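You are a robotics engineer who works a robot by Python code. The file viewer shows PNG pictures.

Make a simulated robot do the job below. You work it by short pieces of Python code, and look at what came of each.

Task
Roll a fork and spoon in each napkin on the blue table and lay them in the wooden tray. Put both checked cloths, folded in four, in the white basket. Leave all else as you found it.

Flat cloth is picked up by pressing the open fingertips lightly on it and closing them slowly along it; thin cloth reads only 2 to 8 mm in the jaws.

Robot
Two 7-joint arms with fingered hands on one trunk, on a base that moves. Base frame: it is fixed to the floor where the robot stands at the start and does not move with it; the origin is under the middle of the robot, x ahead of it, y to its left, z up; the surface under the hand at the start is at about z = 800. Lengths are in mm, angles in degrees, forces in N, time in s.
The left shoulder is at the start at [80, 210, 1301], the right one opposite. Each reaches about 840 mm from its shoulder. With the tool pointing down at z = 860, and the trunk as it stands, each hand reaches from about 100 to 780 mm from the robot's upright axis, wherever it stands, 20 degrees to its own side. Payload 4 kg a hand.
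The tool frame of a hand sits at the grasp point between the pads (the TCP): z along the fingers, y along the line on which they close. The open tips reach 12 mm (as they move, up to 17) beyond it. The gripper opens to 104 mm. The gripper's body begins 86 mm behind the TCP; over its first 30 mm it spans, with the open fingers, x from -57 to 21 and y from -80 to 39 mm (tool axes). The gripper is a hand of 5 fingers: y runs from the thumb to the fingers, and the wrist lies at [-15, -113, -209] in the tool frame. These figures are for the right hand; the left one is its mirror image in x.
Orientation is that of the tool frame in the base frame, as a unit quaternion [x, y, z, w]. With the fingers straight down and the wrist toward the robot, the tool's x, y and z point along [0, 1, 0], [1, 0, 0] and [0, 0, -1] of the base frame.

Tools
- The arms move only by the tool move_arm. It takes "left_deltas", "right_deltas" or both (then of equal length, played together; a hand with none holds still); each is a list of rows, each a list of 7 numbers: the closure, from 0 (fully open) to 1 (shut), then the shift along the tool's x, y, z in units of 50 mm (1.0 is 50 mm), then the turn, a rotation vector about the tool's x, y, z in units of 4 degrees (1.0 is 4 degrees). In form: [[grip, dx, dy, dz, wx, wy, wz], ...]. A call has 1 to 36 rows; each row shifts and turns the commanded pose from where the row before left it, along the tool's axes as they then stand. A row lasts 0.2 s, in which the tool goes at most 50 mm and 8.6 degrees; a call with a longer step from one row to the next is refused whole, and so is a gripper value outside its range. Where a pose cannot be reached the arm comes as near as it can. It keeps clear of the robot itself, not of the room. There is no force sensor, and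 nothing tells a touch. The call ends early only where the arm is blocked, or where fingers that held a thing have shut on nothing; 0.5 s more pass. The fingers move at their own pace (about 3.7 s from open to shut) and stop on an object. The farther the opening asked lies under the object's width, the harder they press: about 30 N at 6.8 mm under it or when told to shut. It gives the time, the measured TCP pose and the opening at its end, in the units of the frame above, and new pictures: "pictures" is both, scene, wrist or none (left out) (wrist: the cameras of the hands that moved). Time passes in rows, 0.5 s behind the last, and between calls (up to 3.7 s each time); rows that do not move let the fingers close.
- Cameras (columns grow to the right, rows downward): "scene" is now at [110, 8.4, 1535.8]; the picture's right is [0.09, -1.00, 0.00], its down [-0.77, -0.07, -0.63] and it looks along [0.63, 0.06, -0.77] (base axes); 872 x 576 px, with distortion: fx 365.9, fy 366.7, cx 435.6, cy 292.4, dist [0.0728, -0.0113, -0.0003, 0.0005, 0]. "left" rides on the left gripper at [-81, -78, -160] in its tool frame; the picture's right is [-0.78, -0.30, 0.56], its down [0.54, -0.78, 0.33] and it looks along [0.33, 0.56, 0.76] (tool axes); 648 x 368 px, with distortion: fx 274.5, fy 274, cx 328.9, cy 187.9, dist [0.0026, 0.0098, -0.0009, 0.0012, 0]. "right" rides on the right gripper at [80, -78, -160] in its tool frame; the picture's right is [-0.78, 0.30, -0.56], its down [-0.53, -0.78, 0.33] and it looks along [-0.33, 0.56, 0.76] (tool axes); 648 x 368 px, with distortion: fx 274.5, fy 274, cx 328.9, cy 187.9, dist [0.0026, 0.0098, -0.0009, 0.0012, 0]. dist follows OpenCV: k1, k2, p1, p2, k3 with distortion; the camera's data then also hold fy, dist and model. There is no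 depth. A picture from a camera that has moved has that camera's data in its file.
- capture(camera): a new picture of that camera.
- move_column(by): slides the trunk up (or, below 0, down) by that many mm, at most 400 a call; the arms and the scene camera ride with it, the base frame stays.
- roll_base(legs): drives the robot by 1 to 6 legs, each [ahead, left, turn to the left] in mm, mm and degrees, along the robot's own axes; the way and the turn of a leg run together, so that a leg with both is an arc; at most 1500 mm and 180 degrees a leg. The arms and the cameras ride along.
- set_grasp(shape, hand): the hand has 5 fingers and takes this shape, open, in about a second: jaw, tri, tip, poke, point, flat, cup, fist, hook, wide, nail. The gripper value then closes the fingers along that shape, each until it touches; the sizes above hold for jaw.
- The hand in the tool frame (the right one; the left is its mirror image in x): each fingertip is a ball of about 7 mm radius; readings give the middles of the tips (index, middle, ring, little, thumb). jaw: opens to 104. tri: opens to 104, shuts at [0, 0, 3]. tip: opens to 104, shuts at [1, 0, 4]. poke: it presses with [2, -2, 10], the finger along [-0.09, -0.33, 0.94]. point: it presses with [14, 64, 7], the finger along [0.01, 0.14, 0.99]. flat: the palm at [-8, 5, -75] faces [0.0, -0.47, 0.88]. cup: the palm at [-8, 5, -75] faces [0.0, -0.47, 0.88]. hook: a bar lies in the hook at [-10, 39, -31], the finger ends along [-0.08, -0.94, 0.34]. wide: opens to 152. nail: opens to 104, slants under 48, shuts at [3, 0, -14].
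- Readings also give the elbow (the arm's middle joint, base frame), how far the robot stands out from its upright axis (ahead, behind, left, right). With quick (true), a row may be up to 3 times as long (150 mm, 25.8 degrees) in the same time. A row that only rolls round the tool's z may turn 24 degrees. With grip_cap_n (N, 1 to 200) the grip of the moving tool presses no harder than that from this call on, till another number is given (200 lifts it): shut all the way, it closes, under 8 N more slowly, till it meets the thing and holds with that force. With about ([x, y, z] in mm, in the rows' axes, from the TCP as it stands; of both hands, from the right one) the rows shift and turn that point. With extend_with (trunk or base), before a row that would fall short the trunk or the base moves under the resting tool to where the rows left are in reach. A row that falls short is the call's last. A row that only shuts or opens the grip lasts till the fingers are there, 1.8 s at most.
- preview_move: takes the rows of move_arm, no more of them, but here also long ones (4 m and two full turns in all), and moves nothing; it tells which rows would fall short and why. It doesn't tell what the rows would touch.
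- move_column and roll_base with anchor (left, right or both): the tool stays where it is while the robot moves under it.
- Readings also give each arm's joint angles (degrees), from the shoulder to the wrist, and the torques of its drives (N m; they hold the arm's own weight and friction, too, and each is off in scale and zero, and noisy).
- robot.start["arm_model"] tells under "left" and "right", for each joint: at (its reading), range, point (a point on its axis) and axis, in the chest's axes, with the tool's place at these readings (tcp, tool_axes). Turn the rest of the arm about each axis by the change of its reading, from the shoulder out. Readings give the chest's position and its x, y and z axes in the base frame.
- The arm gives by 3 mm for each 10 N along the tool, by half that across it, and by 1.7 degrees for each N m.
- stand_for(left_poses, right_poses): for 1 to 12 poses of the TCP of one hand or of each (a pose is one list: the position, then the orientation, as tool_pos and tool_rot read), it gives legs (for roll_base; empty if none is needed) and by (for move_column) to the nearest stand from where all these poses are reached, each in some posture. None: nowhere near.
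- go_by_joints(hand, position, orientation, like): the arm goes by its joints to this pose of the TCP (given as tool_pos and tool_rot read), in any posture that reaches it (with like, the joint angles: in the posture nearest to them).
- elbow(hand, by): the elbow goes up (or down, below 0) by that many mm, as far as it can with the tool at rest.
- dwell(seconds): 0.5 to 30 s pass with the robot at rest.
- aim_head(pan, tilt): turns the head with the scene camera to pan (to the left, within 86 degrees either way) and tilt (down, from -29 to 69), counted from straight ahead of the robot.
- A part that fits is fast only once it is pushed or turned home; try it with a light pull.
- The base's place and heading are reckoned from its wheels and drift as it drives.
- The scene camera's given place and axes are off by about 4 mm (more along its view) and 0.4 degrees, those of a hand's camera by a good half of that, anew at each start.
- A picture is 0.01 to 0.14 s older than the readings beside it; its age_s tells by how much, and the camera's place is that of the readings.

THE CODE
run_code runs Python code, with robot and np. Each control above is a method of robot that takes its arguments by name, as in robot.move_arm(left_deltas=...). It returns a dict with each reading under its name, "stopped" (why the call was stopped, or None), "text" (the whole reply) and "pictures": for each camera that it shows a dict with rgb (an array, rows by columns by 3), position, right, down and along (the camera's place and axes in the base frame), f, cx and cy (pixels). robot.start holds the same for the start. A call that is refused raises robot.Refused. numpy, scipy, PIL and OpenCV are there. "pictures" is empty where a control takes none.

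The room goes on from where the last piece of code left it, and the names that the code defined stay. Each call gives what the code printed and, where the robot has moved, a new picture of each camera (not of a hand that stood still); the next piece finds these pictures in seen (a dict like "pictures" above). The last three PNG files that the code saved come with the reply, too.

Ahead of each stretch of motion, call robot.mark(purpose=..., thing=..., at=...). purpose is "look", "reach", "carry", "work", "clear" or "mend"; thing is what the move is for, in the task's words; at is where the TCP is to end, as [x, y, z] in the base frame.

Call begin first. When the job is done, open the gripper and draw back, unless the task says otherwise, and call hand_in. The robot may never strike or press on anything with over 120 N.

Request:
begin()

```text
The code runs in /workdir/runs/start0.
time: 0.0
left_tool_pos: [362.6, 450.0, 1344.8]
left_tool_rot: [0.706, 0.708, -0.002, -0.003]
left_opening: 103.7
left_shape: jaw
left_fingertips: [[-5.6, 58.1, 2.5], [11.5, 58.2, 4.6], [27.7, 60.1, -0.1], [43.1, 56.9, -19.4], [-0.1, -59.3, 1.8]]
left_joint angles: [93.4, 99.3, -40.6, 89.9, 99.4, -102.0, 4.7]
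left_joint torques: [-0.52, 10.3, 1.96, -0.76, -0.03, 0.9, -0.07]
left_elbow: [49.0, 507.0, 1334.0]
right_tool_pos: [495.1, -181.7, 1370.9]
right_tool_rot: [0.707, 0.707, -0.001, -0.001]
right_opening: 103.7
right_shape: jaw
right_fingertips: [[6.5, 58.9, 2.8], [-10.6, 59.3, 4.2], [-27.5, 58.5, 0.2], [-43.1, 57.9, -18.4], [0.0, -58.9, 2.1]]
right_joint angles: [35.7, 104.6, -41.0, 86.5, 70.7, -115.3, 42.3]
right_joint torques: [0.27, 9.92, 4.14, -0.38, -0.38, 0.55, 0.08]
right_elbow: [311.0, -392.0, 1362.0]
trunk travel left (down, up): [-676.0, 164.0]
robot x, y, heading: [4.0, 2.5, 0.1]
stands out: [570.0, 270.0, 560.0, 470.0]
chest position: [2.6, 1.0, 1300.7]
chest axes: [[1.0, -0.0001, -0.002], [0.0001, 1.0, -0.0007], [0.002, 0.0007, 1.0]]
head pan, tilt: [5.4, 50.6]
at 0 s; pictures: scene, right, left
```

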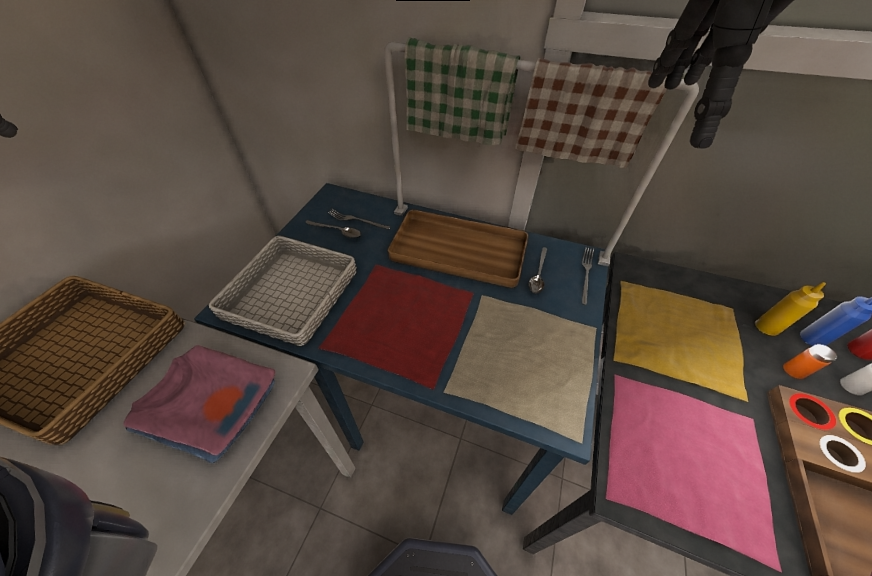

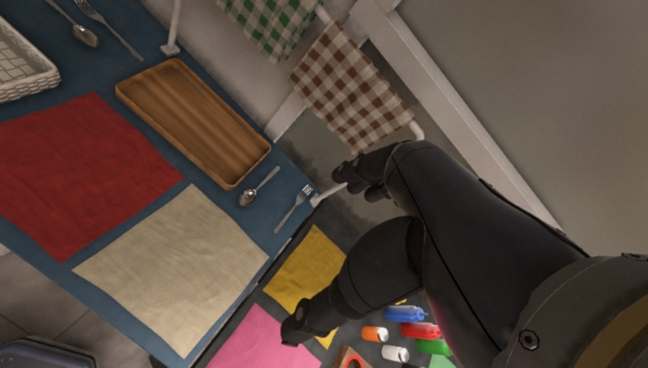

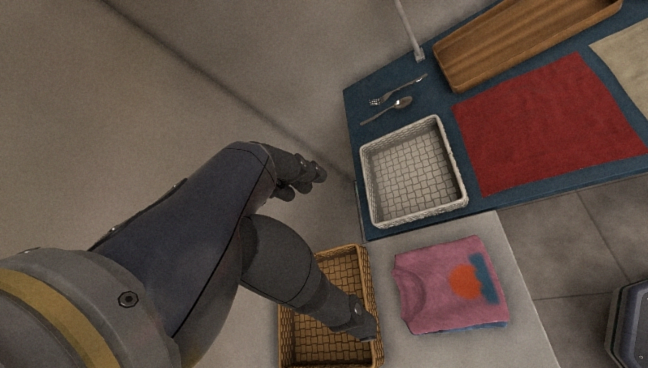

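```python
import numpy as np, cv2, json
from PIL import Image
s=robot.start
print(s.keys())
for k,v in s['pictures'].items():
    print(k,{a:(b if a!='rgb' else b.shape) for a,b in v.items()})
print(s['arm_model'])
print(s['text'])
im=s['pictures']['scene']['rgb']
Image.fromarray(im).resize((1744,1152),Image.LANCZOS).save('s0.png')
```

```text
dict_keys(['stopped', 'text', 'time', 'left_tool_pos', 'left_tool_rot', 'left_opening', 'left_shape', 'left_fingertips', 'left_joint angles', 'left_joint torques', 'left_elbow', 'right_tool_pos', 'right_tool_rot', 'right_opening', 'right_shape', 'right_fingertips', 'right_joint angles', 'right_joint torques', 'right_elbow', 'trunk travel left (down, up)', 'robot x, y, heading', 'stands out', 'chest position', 'chest axes', 'head pan, tilt', 'pictures', 'arm_model'])
scene {'position': array([ 110. ,    8.4, 1535.8]), 'right': array([ 9.370e-02, -9.956e-01,  5.000e-04]), 'down': array([-0.7706, -0.0729, -0.6331]), 'along': array([ 0.6303,  0.0589, -0.7741]), 'f': 365.9, 'cx': 435.6, 'cy': 292.4, 'fy': 366.7, 'dist': array([ 0.0728, -0.0113, -0.0003,  0.0005,  0.    ]), 'model': 'radial', 'age_s': 0.038, 'rgb': (576, 872, 3)}
right {'position': array([ 417.5, -101.2, 1531.2]), 'right': array([ 0.2968, -0.7761,  0.5564]), 'down': array([-0.7772, -0.5349, -0.3315]), 'along': array([ 0.5549, -0.3339, -0.762 ]), 'f': 274.5, 'cx': 328.9, 'cy': 187.9, 'fy': 274.0, 'dist': array([ 0.0026,  0.0098, -0.0009,  0.0012,  0.    ]), 'model': 'radial', 'age_s': 0.018, 'rgb': (368, 648, 3)}
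left {'position': array([ 285.8,  368.5, 1505.1]), 'right': array([-0.2984, -0.7754, -0.5565]), 'down': array([-0.7804,  0.5339, -0.3255]), 'along': array([ 0.5495,  0.3372, -0.7644]), 'f': 274.5, 'cx': 328.9, 'cy': 187.9, 'fy': 274.0, 'dist': array([ 0.0026,  0.0098, -0.0009,  0.0012,  0.    ]), 'model': 'radial', 'age_s': 0.051, 'rgb': (368, 648, 3)}
{'left': {'at': [93.42, 99.26, -40.59, 89.88, 99.44, -102.05, 4.66], 'range': [[-107.0, 107.0], [-66.0, 124.0], [-147.0, 147.0], [2.0, 147.0], [-164.0, 164.0], [-115.0, 115.0], [-172.0, 172.0]], 'point': [[77.2, 209.0, 70.4], [77.3, 209.0, 0.4], [72.0, 297.7, 14.9], [46.5, 506.2, 33.8], [110.6, 478.7, 102.8], [244.2, 462.0, 256.0], [286.2, 462.3, 200.0]], 'axis': [[-0.002, -0.0007, 1.0], [0.9982, 0.0597, 0.0021], [0.0592, -0.9851, -0.1615], [0.7531, 0.1503, -0.6405], [-0.6551, 0.0816, -0.7511], [-0.0637, -0.9966, -0.0527], [-0.5995, -0.004, 0.8003]], 'slides': [False, False, False, False, False, False, False], 'tcp': [357.1, 448.0, 46.4], 'tool_axes': [[-0.0013, 1.0, 0.0041], [1.0, 0.0013, -0.0028], [-0.0028, 0.0041, -1.0]]}, 'right': {'at': [35.69, 104.59, -41.0, 86.48, 70.67, -115.3, 42.33], 'range': [[-107.0, 107.0], [-66.0, 124.0], [-147.0, 147.0], [2.0, 147.0], [-164.0, 164.0], [-115.0, 115.0], [-172.0, 172.0]], 'point': [[77.2, -211.0, 70.1], [77.3, -211.0, 0.1], [148.0, -261.8, 22.9], [308.5, -393.3, 61.4], [319.4, -322.9, 128.8], [375.4, -199.0, 280.9], [417.7, -198.9, 225.1]], 'axis': [[0.002, 0.0007, -1.0], [-0.5834, -0.8122, -0.0018], [0.7855, -0.5648, 0.2531], [-0.5758, -0.5171, 0.6333], [0.2746, 0.6073, 0.7455], [0.5361, -0.7403, 0.4056], [0.6043, 0.0011, -0.7968]], 'slides': [False, False, False, False, False, False, False], 'tcp': [489.6, -183.7, 72.0], 'tool_axes': [[0.0005, 1.0, 0.0018], [1.0, -0.0005, 0.0031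], [0.0031, 0.0018, -1.0]]}}
time: 0.0
left_tool_pos: [362.6, 450.0, 1344.8]
left_tool_rot: [0.706, 0.708, -0.002, -0.003]
left_opening: 103.7
left_shape: jaw
left_fingertips: [[-5.6, 58.1, 2.5], [11.5, 58.2, 4.6], [27.7, 60.1, -0.1], [43.1, 56.9, -19.4], [-0.1, -59.3, 1.8]]
left_joint angles: [93.4, 99.3, -40.6, 89.9, 99.4, -102.0, 4.7]
left_joint torques: [-0.52, 10.3, 1.96, -0.76, -0.03, 0.9, -0.07]
left_elbow: [49.0, 507.0, 1334.0]
right_tool_pos: [495.1, -181.7, 1370.9]
right_tool_rot: [0.707, 0.707, -0.001, -0.001]
right_opening: 103.7
right_shape: jaw
right_fingertips: [[6.5, 58.9, 2.8], [-10.6, 59.3, 4.2], [-27.5, 58.5, 0.2], [-43.1, 57.9, -18.4], [0.0, -58.9, 2.1]]
right_joint angles: [35.7, 104.6, -41.0, 86.5, 70.7, -115.3, 42.3]
right_joint torques: [0.27, 9.92, 4.14, -0.38, -0.38, 0.55, 0.08]
right_elbow: [311.0, -392.0, 1362.0]
trunk travel left (down, up): [-676.0, 164.0]
robot x, y, heading: [4.0, 2.5, 0.1]
stands out: [570.0, 270.0, 560.0, 470.0]
chest position: [2.6, 1.0, 1300.7]
chest axes: [[1.0, -0.0001, -0.002], [0.0001, 1.0, -0.0007], [0.002, 0.0007, 1.0]]
head pan, tilt: [5.4, 50.6]
at 0 s; pictures: s0.png
```

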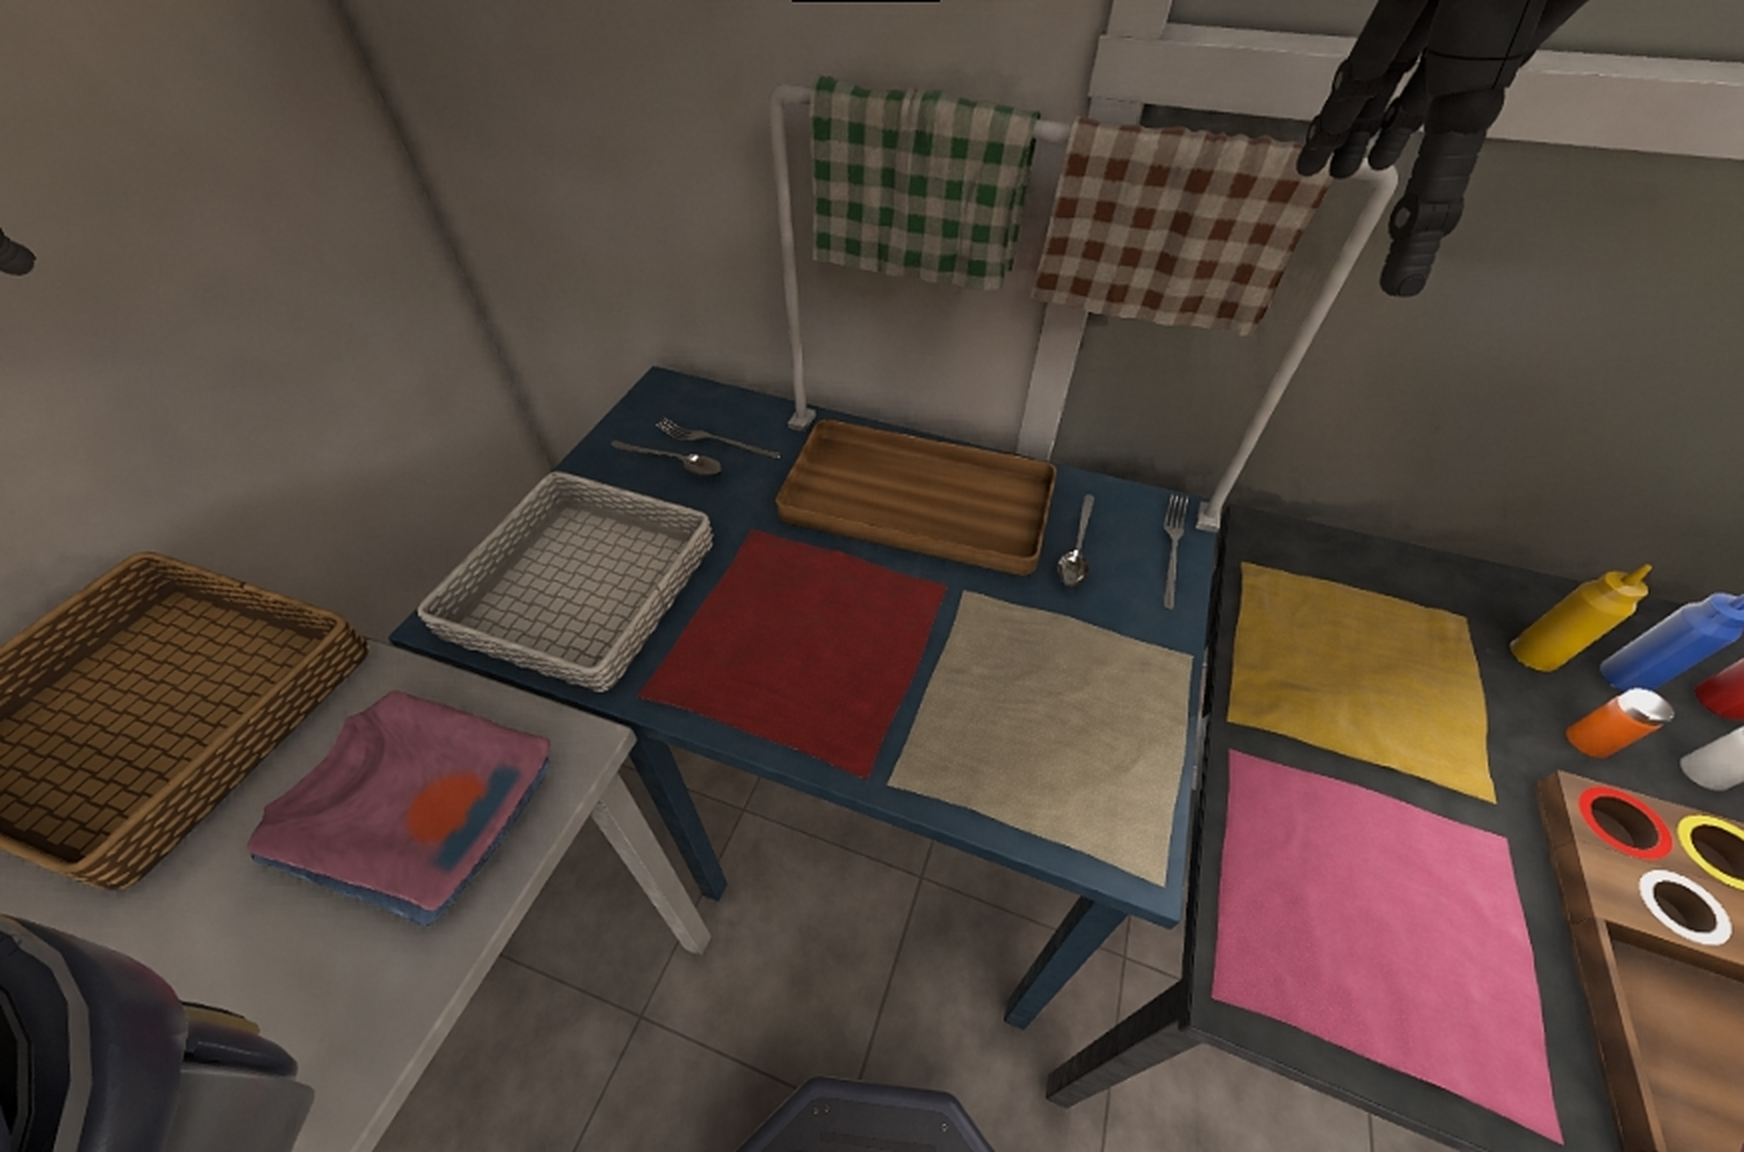

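```python
from scipy.spatial.transform import Rotation as Rot
np.set_printoptions(precision=1,suppress=True,linewidth=160)
def K(c): return np.array([[c['f'],0,c['cx']],[0,c.get('fy',c['f']),c['cy']],[0,0,1.]])
def CR(c):
    R=np.array([c['right'],c['down'],c['along']],float)
    u,_,vt=np.linalg.svd(R); return u@vt
def ray(c,uv):
    p=cv2.undistortPointsIter(np.array(uv,float).reshape(-1,1,2),K(c),np.array(c['dist'],float),None,None,(cv2.TERM_CRITERIA_COUNT|cv2.TERM_CRITERIA_EPS,50,1e-9)).reshape(-1,2)
    d=np.c_[p,np.ones(len(p))]@CR(c)
    return d/np.linalg.norm(d,axis=1,keepdims=True)
def onz(c,uv,z):
    d=ray(c,uv); P=np.array(c['position'],float)
    t=(z-P[2])/d[:,2]
    return np.squeeze(P+d*t[:,None])
def proj(c,X):
    X=np.array(X,float).reshape(-1,3)
    Y=(X-np.array(c['position']))@CR(c).T
    x=Y[:,0]/Y[:,2]; y=Y[:,1]/Y[:,2]
    k1,k2,p1,p2,k3=c['dist']; r2=x*x+y*y
    f=1+k1*r2+k2*r2*r2+k3*r2**3
    xd=x*f+2*p1*x*y+p2*(r2+2*x*x); yd=y*f+p1*(r2+2*y*y)+2*p2*x*y
    o=np.c_[xd*c['f']+c['cx'],yd*c.get('fy',c['f'])+c['cy']]
    o[(Y[:,2]<=1)|(r2>3.5)]=-1e4
    return o
def tri(*obs):
    A=np.zeros((3,3));b=np.zeros(3);L=[]
    for c,uv in obs:
        d=ray(c,uv)[0];P=np.array(c['position'],float);M=np.eye(3)-np.outer(d,d)
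        A+=M;b+=M@P;L.append((M,P))
    X=np.linalg.solve(A,b)
    return X,[round(float(np.linalg.norm(M@(X-P))),1) for M,P in L]
def crop(c,x0,y0,x1,y1,sc,name,gain=1.0,step=20):
    im=np.clip(c['rgb'][y0:y1,x0:x1].astype(float)*gain,0,255).astype(np.uint8)
    im=cv2.resize(im,None,fx=sc,fy=sc,interpolation=cv2.INTER_CUBIC)
    for x in range((x0//step+1)*step,x1,step):
        X=int((x-x0+.5)*sc); cv2.line(im,(X,0),(X,8),(255,255,0),1); cv2.putText(im,str(x),(X-12,20),0,.4,(255,255,0),1)
    for y in range((y0//step+1)*step,y1,step):
        Y=int((y-y0+.5)*sc); cv2.line(im,(0,Y),(8,Y),(255,255,0),1); cv2.putText(im,str(y),(10,Y+4),0,.4,(255,255,0),1)
    if name: Image.fromarray(im).save(name)
    return im
S0=robot.start['pictures']
crop(S0['scene'],180,160,640,480,3.5,'a.png',1.4)
crop(S0['right'],0,0,440,368,3.5,'b.png',1.4)
crop(S0['left'],320,0,648,260,4,'c.png',1.4)
```

```text
at 0 s; pictures: a.png, b.png, c.png
```

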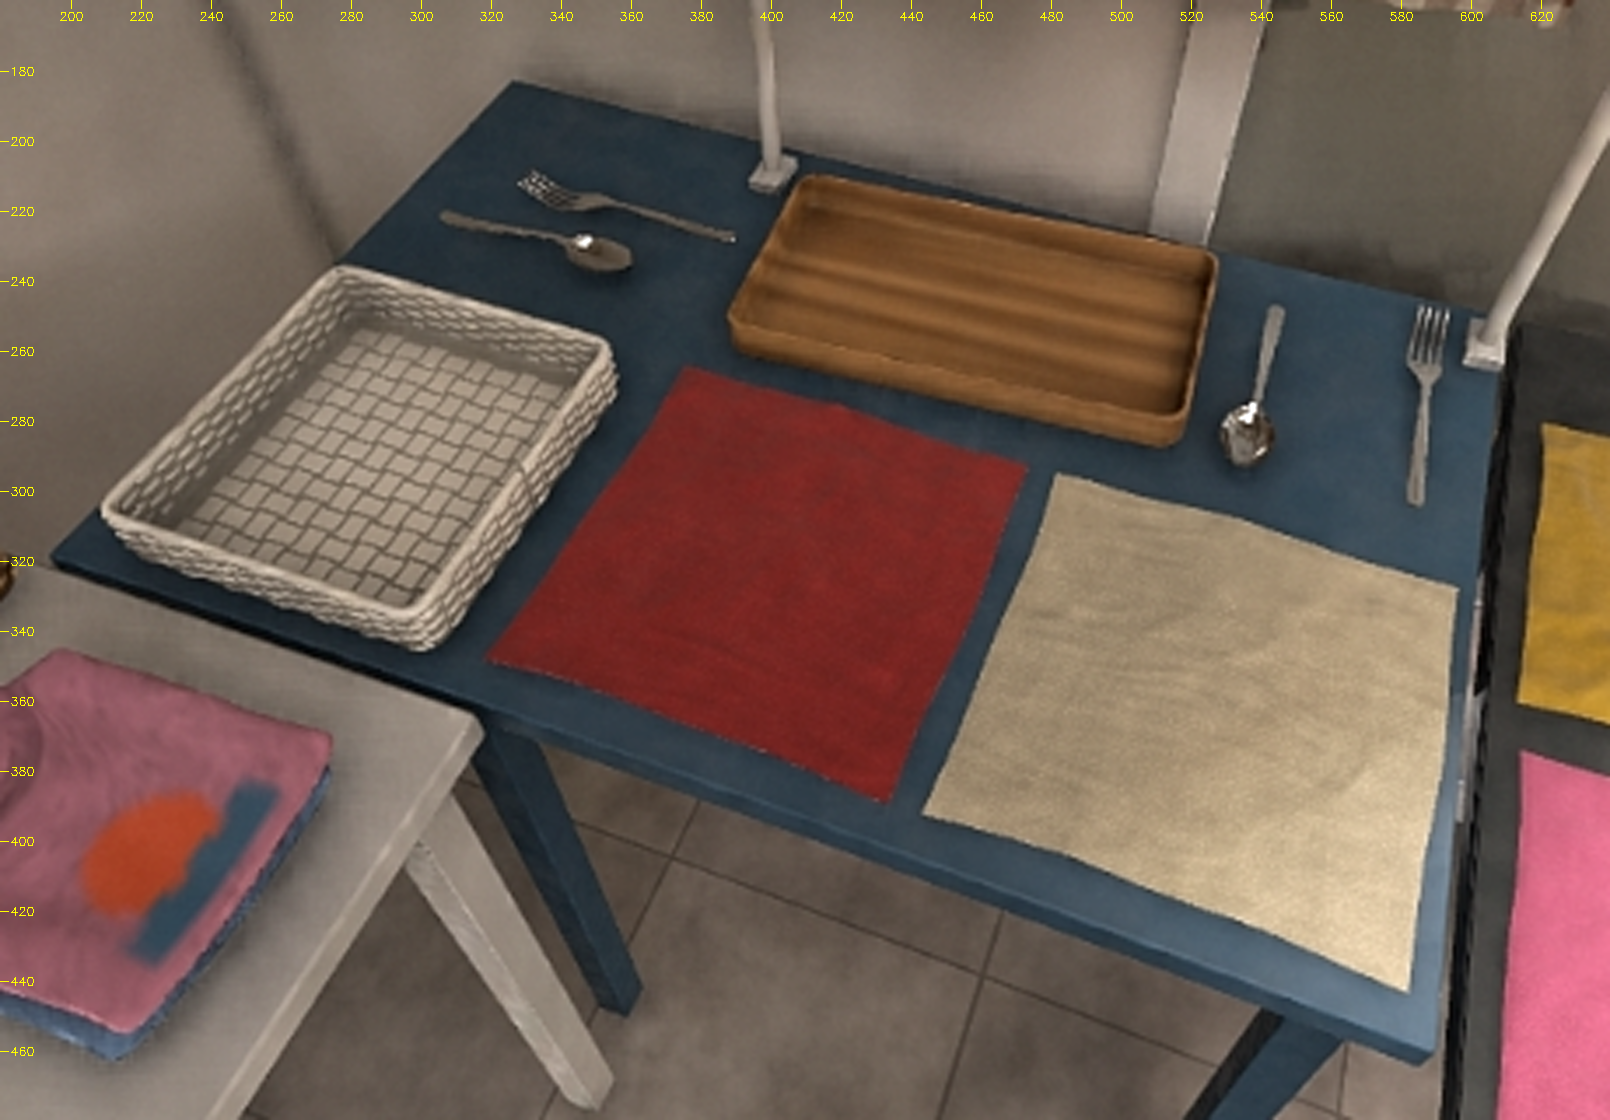

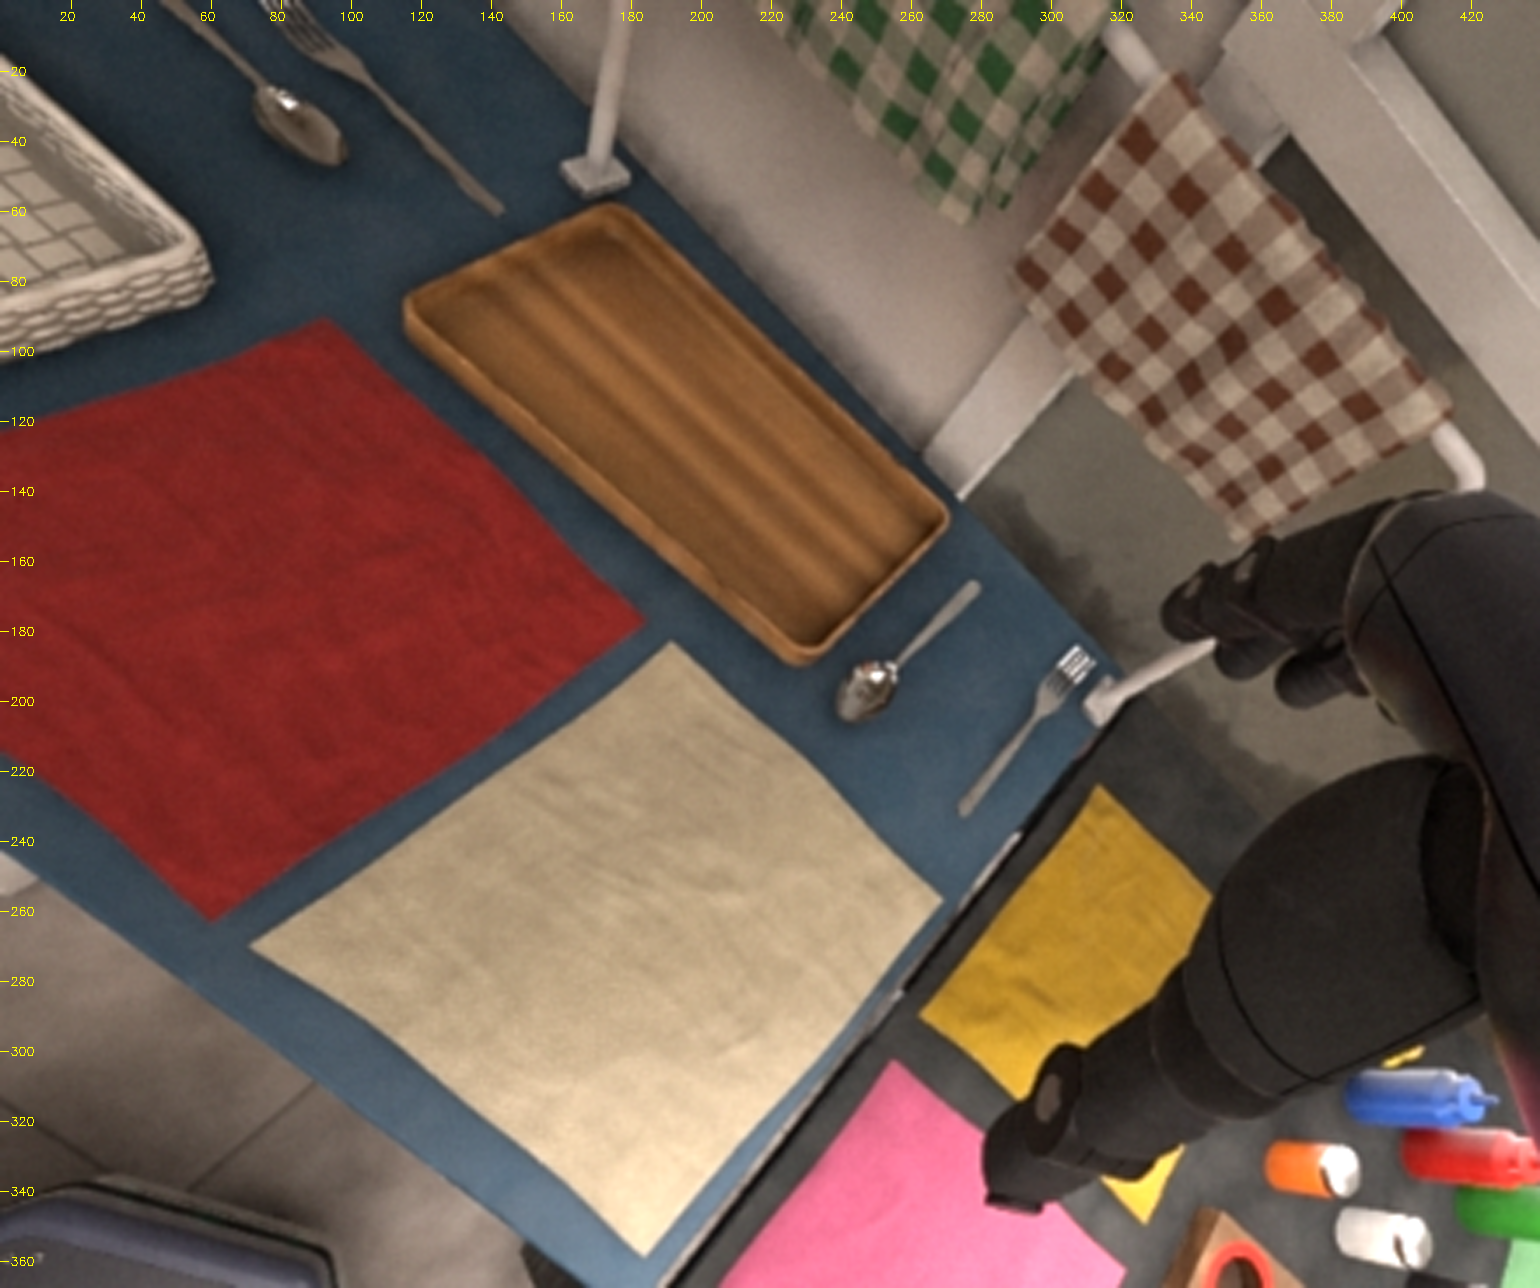

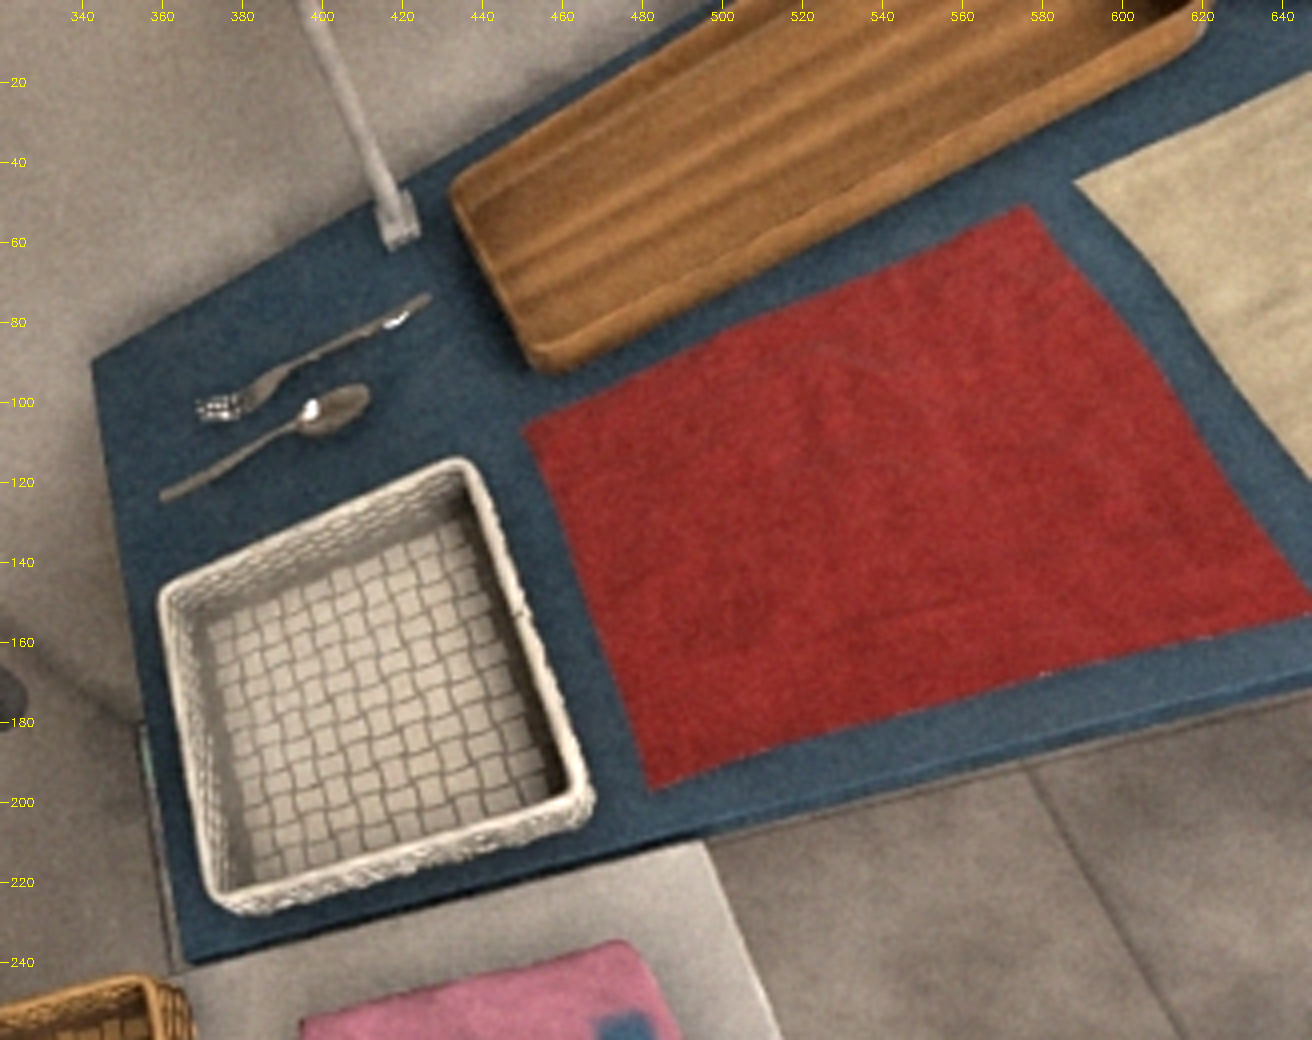

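```python
sc=S0['scene'];rc=S0['right'];lc=S0['left']
a=lambda x,y:(180+x/3.5-.5,160+y/3.5-.5)
b=lambda x,y:(x/3.5-.5,y/3.5-.5)
c_=lambda x,y:(320+x/4-.5,y/4-.5)
pts={
'red FL':[(sc,a(685,366)),(rc,b(325,317)),(lc,c_(522,428))],
'red FR':[(sc,a(1029,467)),(rc,b(647,622)),(lc,c_(1027,204))],
'red NL':[(sc,a(488,659)),(lc,c_(650,792))],
'red NR':[(sc,a(887,803)),(rc,b(212,923))],
'bei FL':[(sc,a(1057,473)),(rc,b(671,641)),(lc,c_(1073,181))],
'bei FR':[(sc,a(1458,589)),(rc,b(943,900))],
'bei NL':[(sc,a(922,814)),(rc,b(249,945))],
'bei NR':[(sc,a(1410,992)),(rc,b(646,1257))],
'tab FL':[(sc,a(514,81)),(lc,c_(91,362))],
'fork1 end':[(sc,a(735,238)),(rc,b(502,213)),(lc,c_(430,297))],
'spoon1 end':[(sc,a(440,215)),(lc,c_(160,498))],
'spoon1 tip':[(sc,a(633,262)),(rc,b(345,160)),(lc,c_(369,391))],
'fork2 end':[(sc,a(1415,505)),(rc,b(962,814))],
'spoon2 end':[(sc,a(1277,306)),(rc,b(977,583))],
'spoon2 tip':[(sc,a(1241,467)),(rc,b(843,720))],
'tray NL':[(sc,a(731,315)),(rc,b(407,305)),(lc,c_(535,350))],
'tray FR':[(sc,a(1215,257)),(rc,b(947,516))],
'tray FL':[(sc,a(808,177)),(rc,b(612,204)),(lc,c_(452,187))],
'tray NR':[(sc,a(1180,413)),(rc,b(806,650))],
'bask FR':[(sc,a(605,343)),(rc,b(192,235)),(lc,c_(462,462))],
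'bask FL':[(sc,a(338,268)),(lc,c_(163,594))],
'bask NL':[(sc,a(106,510)),(lc,c_(218,900))],
'bask NR':[(sc,a(417,613)),(lc,c_(582,795))],
'brown TL':[(sc,(537,60)),(rc,b(1175,72))],
'brown BL':[(sc,(516.5,149)),(rc,b(1015,270))],
'brown BR':[(sc,(625,167)),(rc,b(1240,543))],
'green BR':[(sc,(499,144)),(rc,b(965,226))],
}
for k,v in pts.items(): print(k,*tri(*v))
def ortho(c,z,x0,x1,y0,y1,res,name=None,gain=1.3,grid=50,fr=None):
    xs=np.arange(x1,x0,-res);ys=np.arange(y1,y0,-res)
    Xg,Yg=np.meshgrid(xs,ys,indexing='ij')
    P=np.c_[Xg.ravel(),Yg.ravel(),np.full(Xg.size,z)]
    if fr is not None: P=fr(P)
    uv=proj(c,P).reshape(len(xs),len(ys),2).astype(np.float32)
    im=cv2.remap(c['rgb'],uv[...,0],uv[...,1],cv2.INTER_CUBIC)
    im=np.clip(im.astype(float)*gain,0,255).astype(np.uint8)
    if grid:
        ov=im.copy()
        for x in np.arange(np.ceil(x0/grid)*grid,x1,grid):
            r=int(round((x1-x)/res));cv2.line(ov,(0,r),(im.shape[1],r),(0,255,255),1)
        for y in np.arange(np.ceil(y0/grid)*grid,y1,grid):
            q=int(round((y1-y)/res));cv2.line(ov,(q,0),(q,im.shape[0]),(0,255,255),1)
        im=cv2.addWeighted(ov,.25,im,.75,0)
        for x in np.arange(np.ceil(x0/grid)*grid,x1,grid):
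            r=int(round((x1-x)/res));cv2.putText(im,str(int(x)),(2,r-2),0,.4,(255,255,0),1)
        for y in np.arange(np.ceil(y0/grid)*grid,y1,grid):
            q=int(round((y1-y)/res));cv2.putText(im,str(int(y)),(q+2,12),0,.4,(255,255,0),1)
    if name: Image.fromarray(im).save(name)
    return im
ortho(sc,800,-100,1150,-700,900,1.0,'a.png',grid=100);
crop(sc,370,20,720,190,4,'b.png',1.4);
```

```text
red FL [796.1 241.5 793.2] [3.0, 0.8, 3.2]
red FR [724.2 -33.1 788.3] [2.0, 1.0, 1.2]
red NL [521.3 318.5 794.8] [2.4, 2.4]
red NR [446.7  44.5 795. ] [1.1, 1.1]
bei FL [720.7 -54.1 787.8] [2.0, 1.0, 1.3]
bei FR [ 643.  -329.4  791.6] [0.2, 0.2]
bei NL [443.   23.4 792.7] [0.2, 0.2]
bei NR [ 368.1 -252.1  793.5] [0.1, 0.1]
tab FL [1156.9  483.3  789.1] [5.7, 5.7]
fork1 end [954.8 228.9 789.5] [3.4, 1.1, 4.0]
spoon1 end [946.9 486.7 799.3] [3.6, 3.6]
spoon1 tip [905.6 306.4 799.6] [2.7, 2.0, 4.6]
fork2 end [ 713.  -312.4  792.9] [0.8, 0.8]
spoon2 end [ 913.3 -232.6  793. ] [0.1, 0.1]
spoon2 tip [ 727.5 -188.7  804.1] [1.1, 1.1]
tray NL [824.7 207.3 821.5] [5.4, 2.7, 3.8]
tray FR [ 932.7 -176.3  825.3] [0.8, 0.8]
tray FL [1002.4  172.3  821.6] [4.8, 1.0, 3.9]
tray NR [ 744.7 -137.1  840.1] [1.2, 1.2]
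bask FR [769.6 291.3 841.1] [2.8, 2.5, 5.3]
bask FL [817.9 510.9 851. ] [4.1, 4.1]
bask NL [575.5 570.9 854.3] [3.0, 3.0]
bask NR [521.7 351.3 845.2] [2.4, 2.4]
brown TL [ 953.5 -114.  1248.1] [0.2, 0.2]
brown BL [ 971.8 -107.3 1055.5] [2.7, 2.7]
brown BR [ 878.6 -334.5 1073. ] [1.6, 1.6]
green BR [ 953.2  -64.  1075.1] [0.2, 0.2]
at 0 s; pictures: a.png, b.png
```

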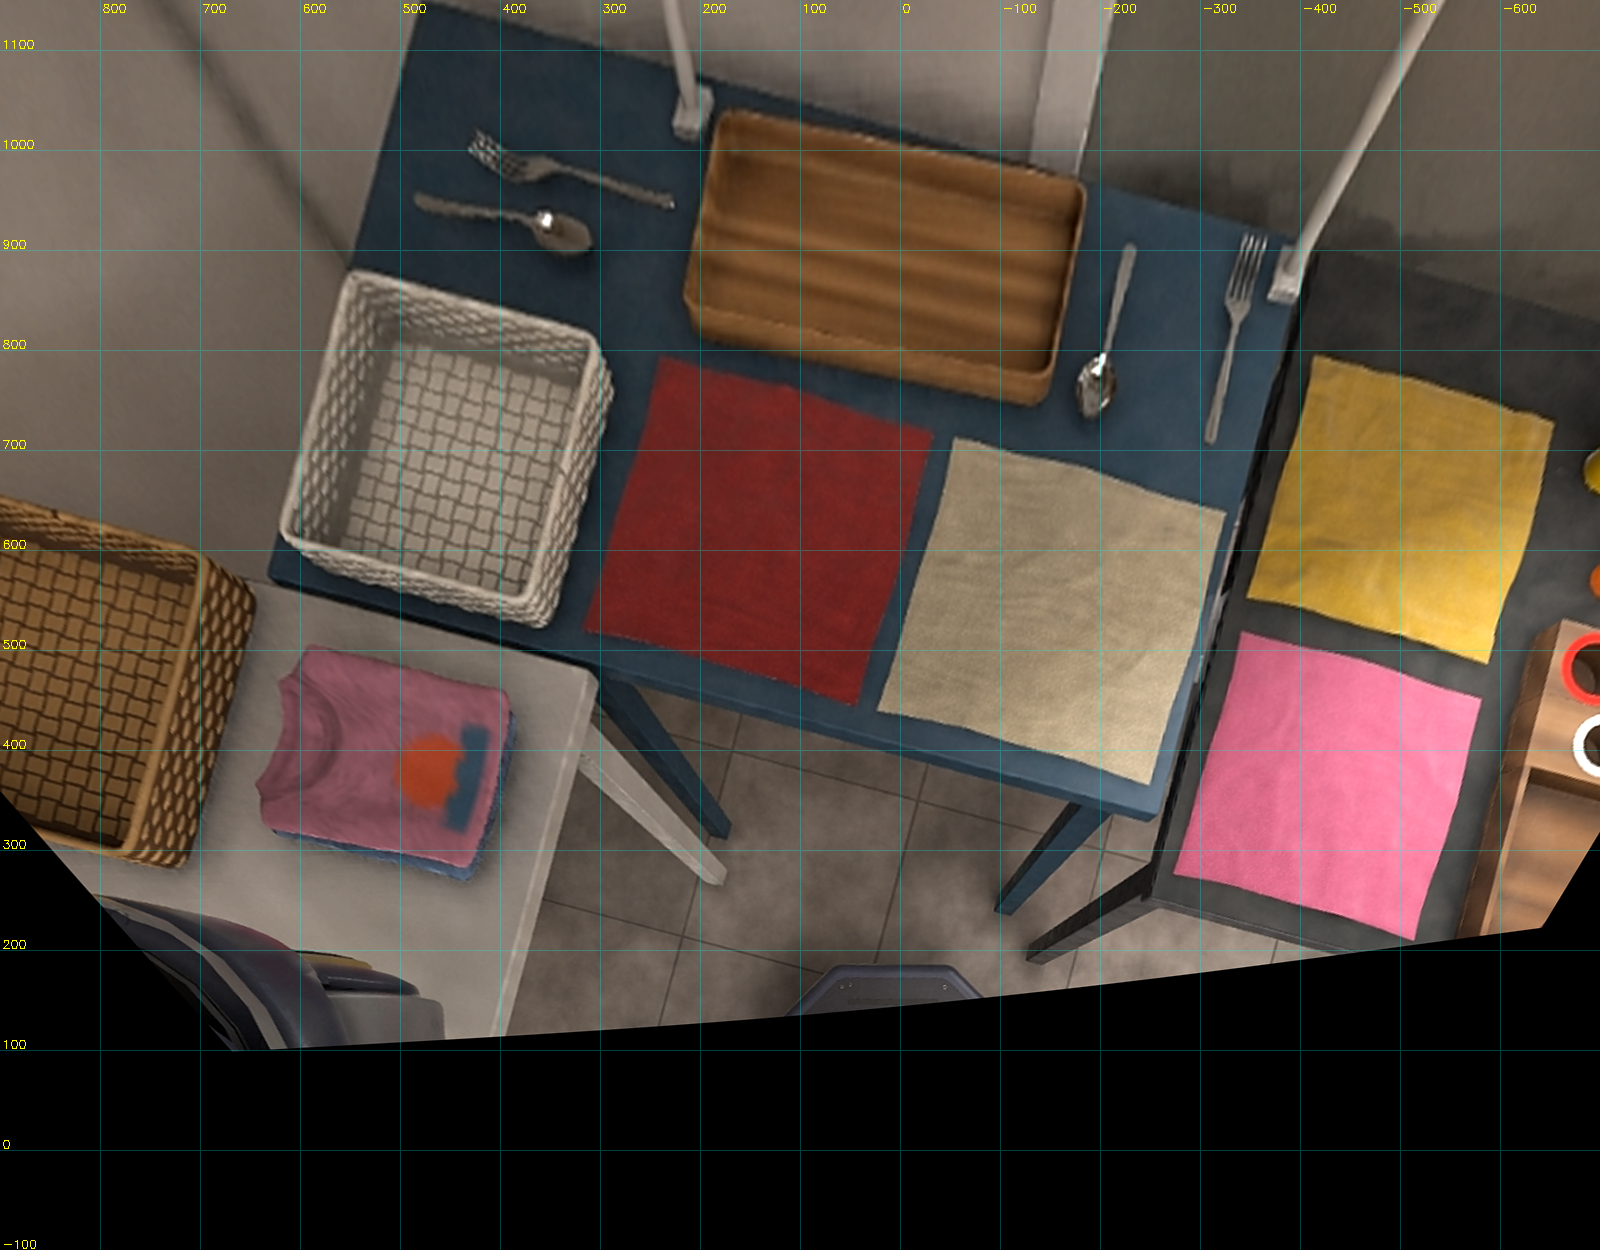

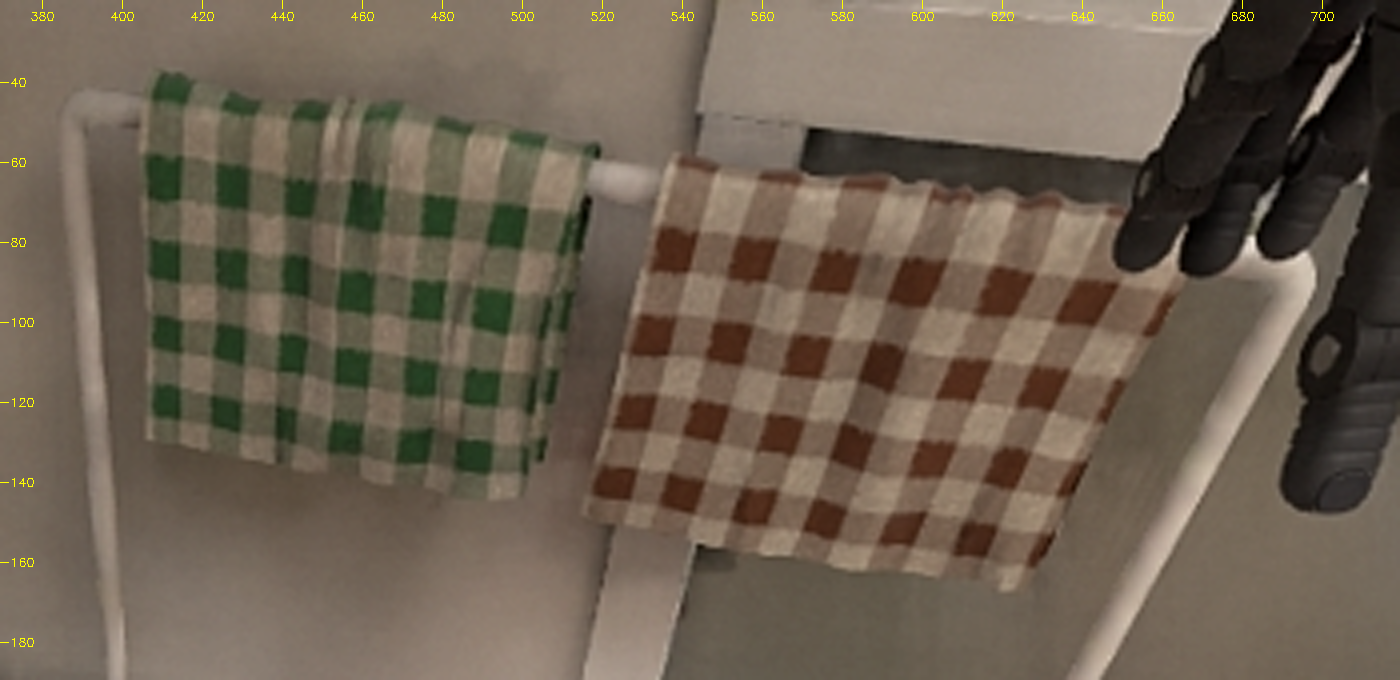

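```python
TH=np.radians(-14.8)
RT=np.array([[np.cos(TH),-np.sin(TH),0],[np.sin(TH),np.cos(TH),0],[0,0,1]])
def T2B(p): return np.array(p,float)@RT.T
def B2T(p): return np.array(p,float)@RT
for k,v in pts.items(): print(k,B2T(tri(*v)[0]), B2T(onz(sc,v[0][1],796)))
ortho(sc,0,0,1300,-600,900,1.2,'a.png',grid=100,fr=T2B,gain=1.8);
ortho(sc,796,200,1050,-400,850,0.8,'b.png',grid=50,fr=T2B,gain=1.5);
ortho(rc,0,0,1300,-600,900,1.2,'c.png',grid=100,fr=T2B,gain=1.8);
```

```text
red FL [708.  436.9 793.2] [709.6 437.2 796. ]
red FR [708.6 152.9 788.3] [704.7 151.2 796. ]
red NL [422.6 441.  794.8] [424.6 440.4 796. ]
red NR [420.5 157.1 795. ] [420.2 158.1 796. ]
bei FL [710.7 131.8 787.8] [706.3 130.1 796. ]
bei FR [ 705.8 -154.2  791.6] [ 702.3 -152.9  796. ]
bei NL [422.4 135.8 792.7] [421.  135.6 796. ]
bei NR [ 420.3 -149.7  793.5] [ 419.2 -149.2  796. ]
tab FL [995.1 762.8 789.1] [995.6 759.5 796. ]
fork1 end [864.6 465.2 789.5] [862.6 463.9 796. ]
spoon1 end [791.2 712.4 799.3] [799.2 717.1 796. ]
spoon1 tip [797.3 527.6 799.6] [804.2 532.3 796. ]
fork2 end [ 769.2 -119.9  792.9] [ 766.4 -118.4  796. ]
spoon2 end [942.4   8.4 793. ] [939.1   8.6 796. ]
spoon2 tip [751.5   3.4 804.1] [758.8   4.1 796. ]
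tray NL [744.4 411.1 821.5] [774.8 427.3 796. ]
tray FR [946.8  67.8 825.3] [981.3  68.2 796. ]
tray FL [925.1 422.7 821.6] [961.6 436.5 796. ]
tray NR [755.1  57.6 840.1] [796.1  57.7 796. ]
bask FR [669.6 478.2 841.1] [710.2 508.5 796. ]
bask FL [660.2 702.8 851. ] [710.5 758.1 796. ]
bask NL [410.6 699.  854.3] [440.3 756.  796. ]
bask NR [414.7 472.9 845.2] [439.5 504.1 796. ]
brown TL [ 951.   133.3 1248.1] [2282.7  286.4  796. ]
brown BL [ 966.9  144.5 1055.5] [1429.9  198.9  796. ]
brown BR [ 934.8  -98.9 1073. ] [1432.4 -182.5  796. ]
green BR [ 937.9  181.6 1075.1] [1442.8  269.4  796. ]
at 0 s; pictures: a.png, b.png, c.png
```

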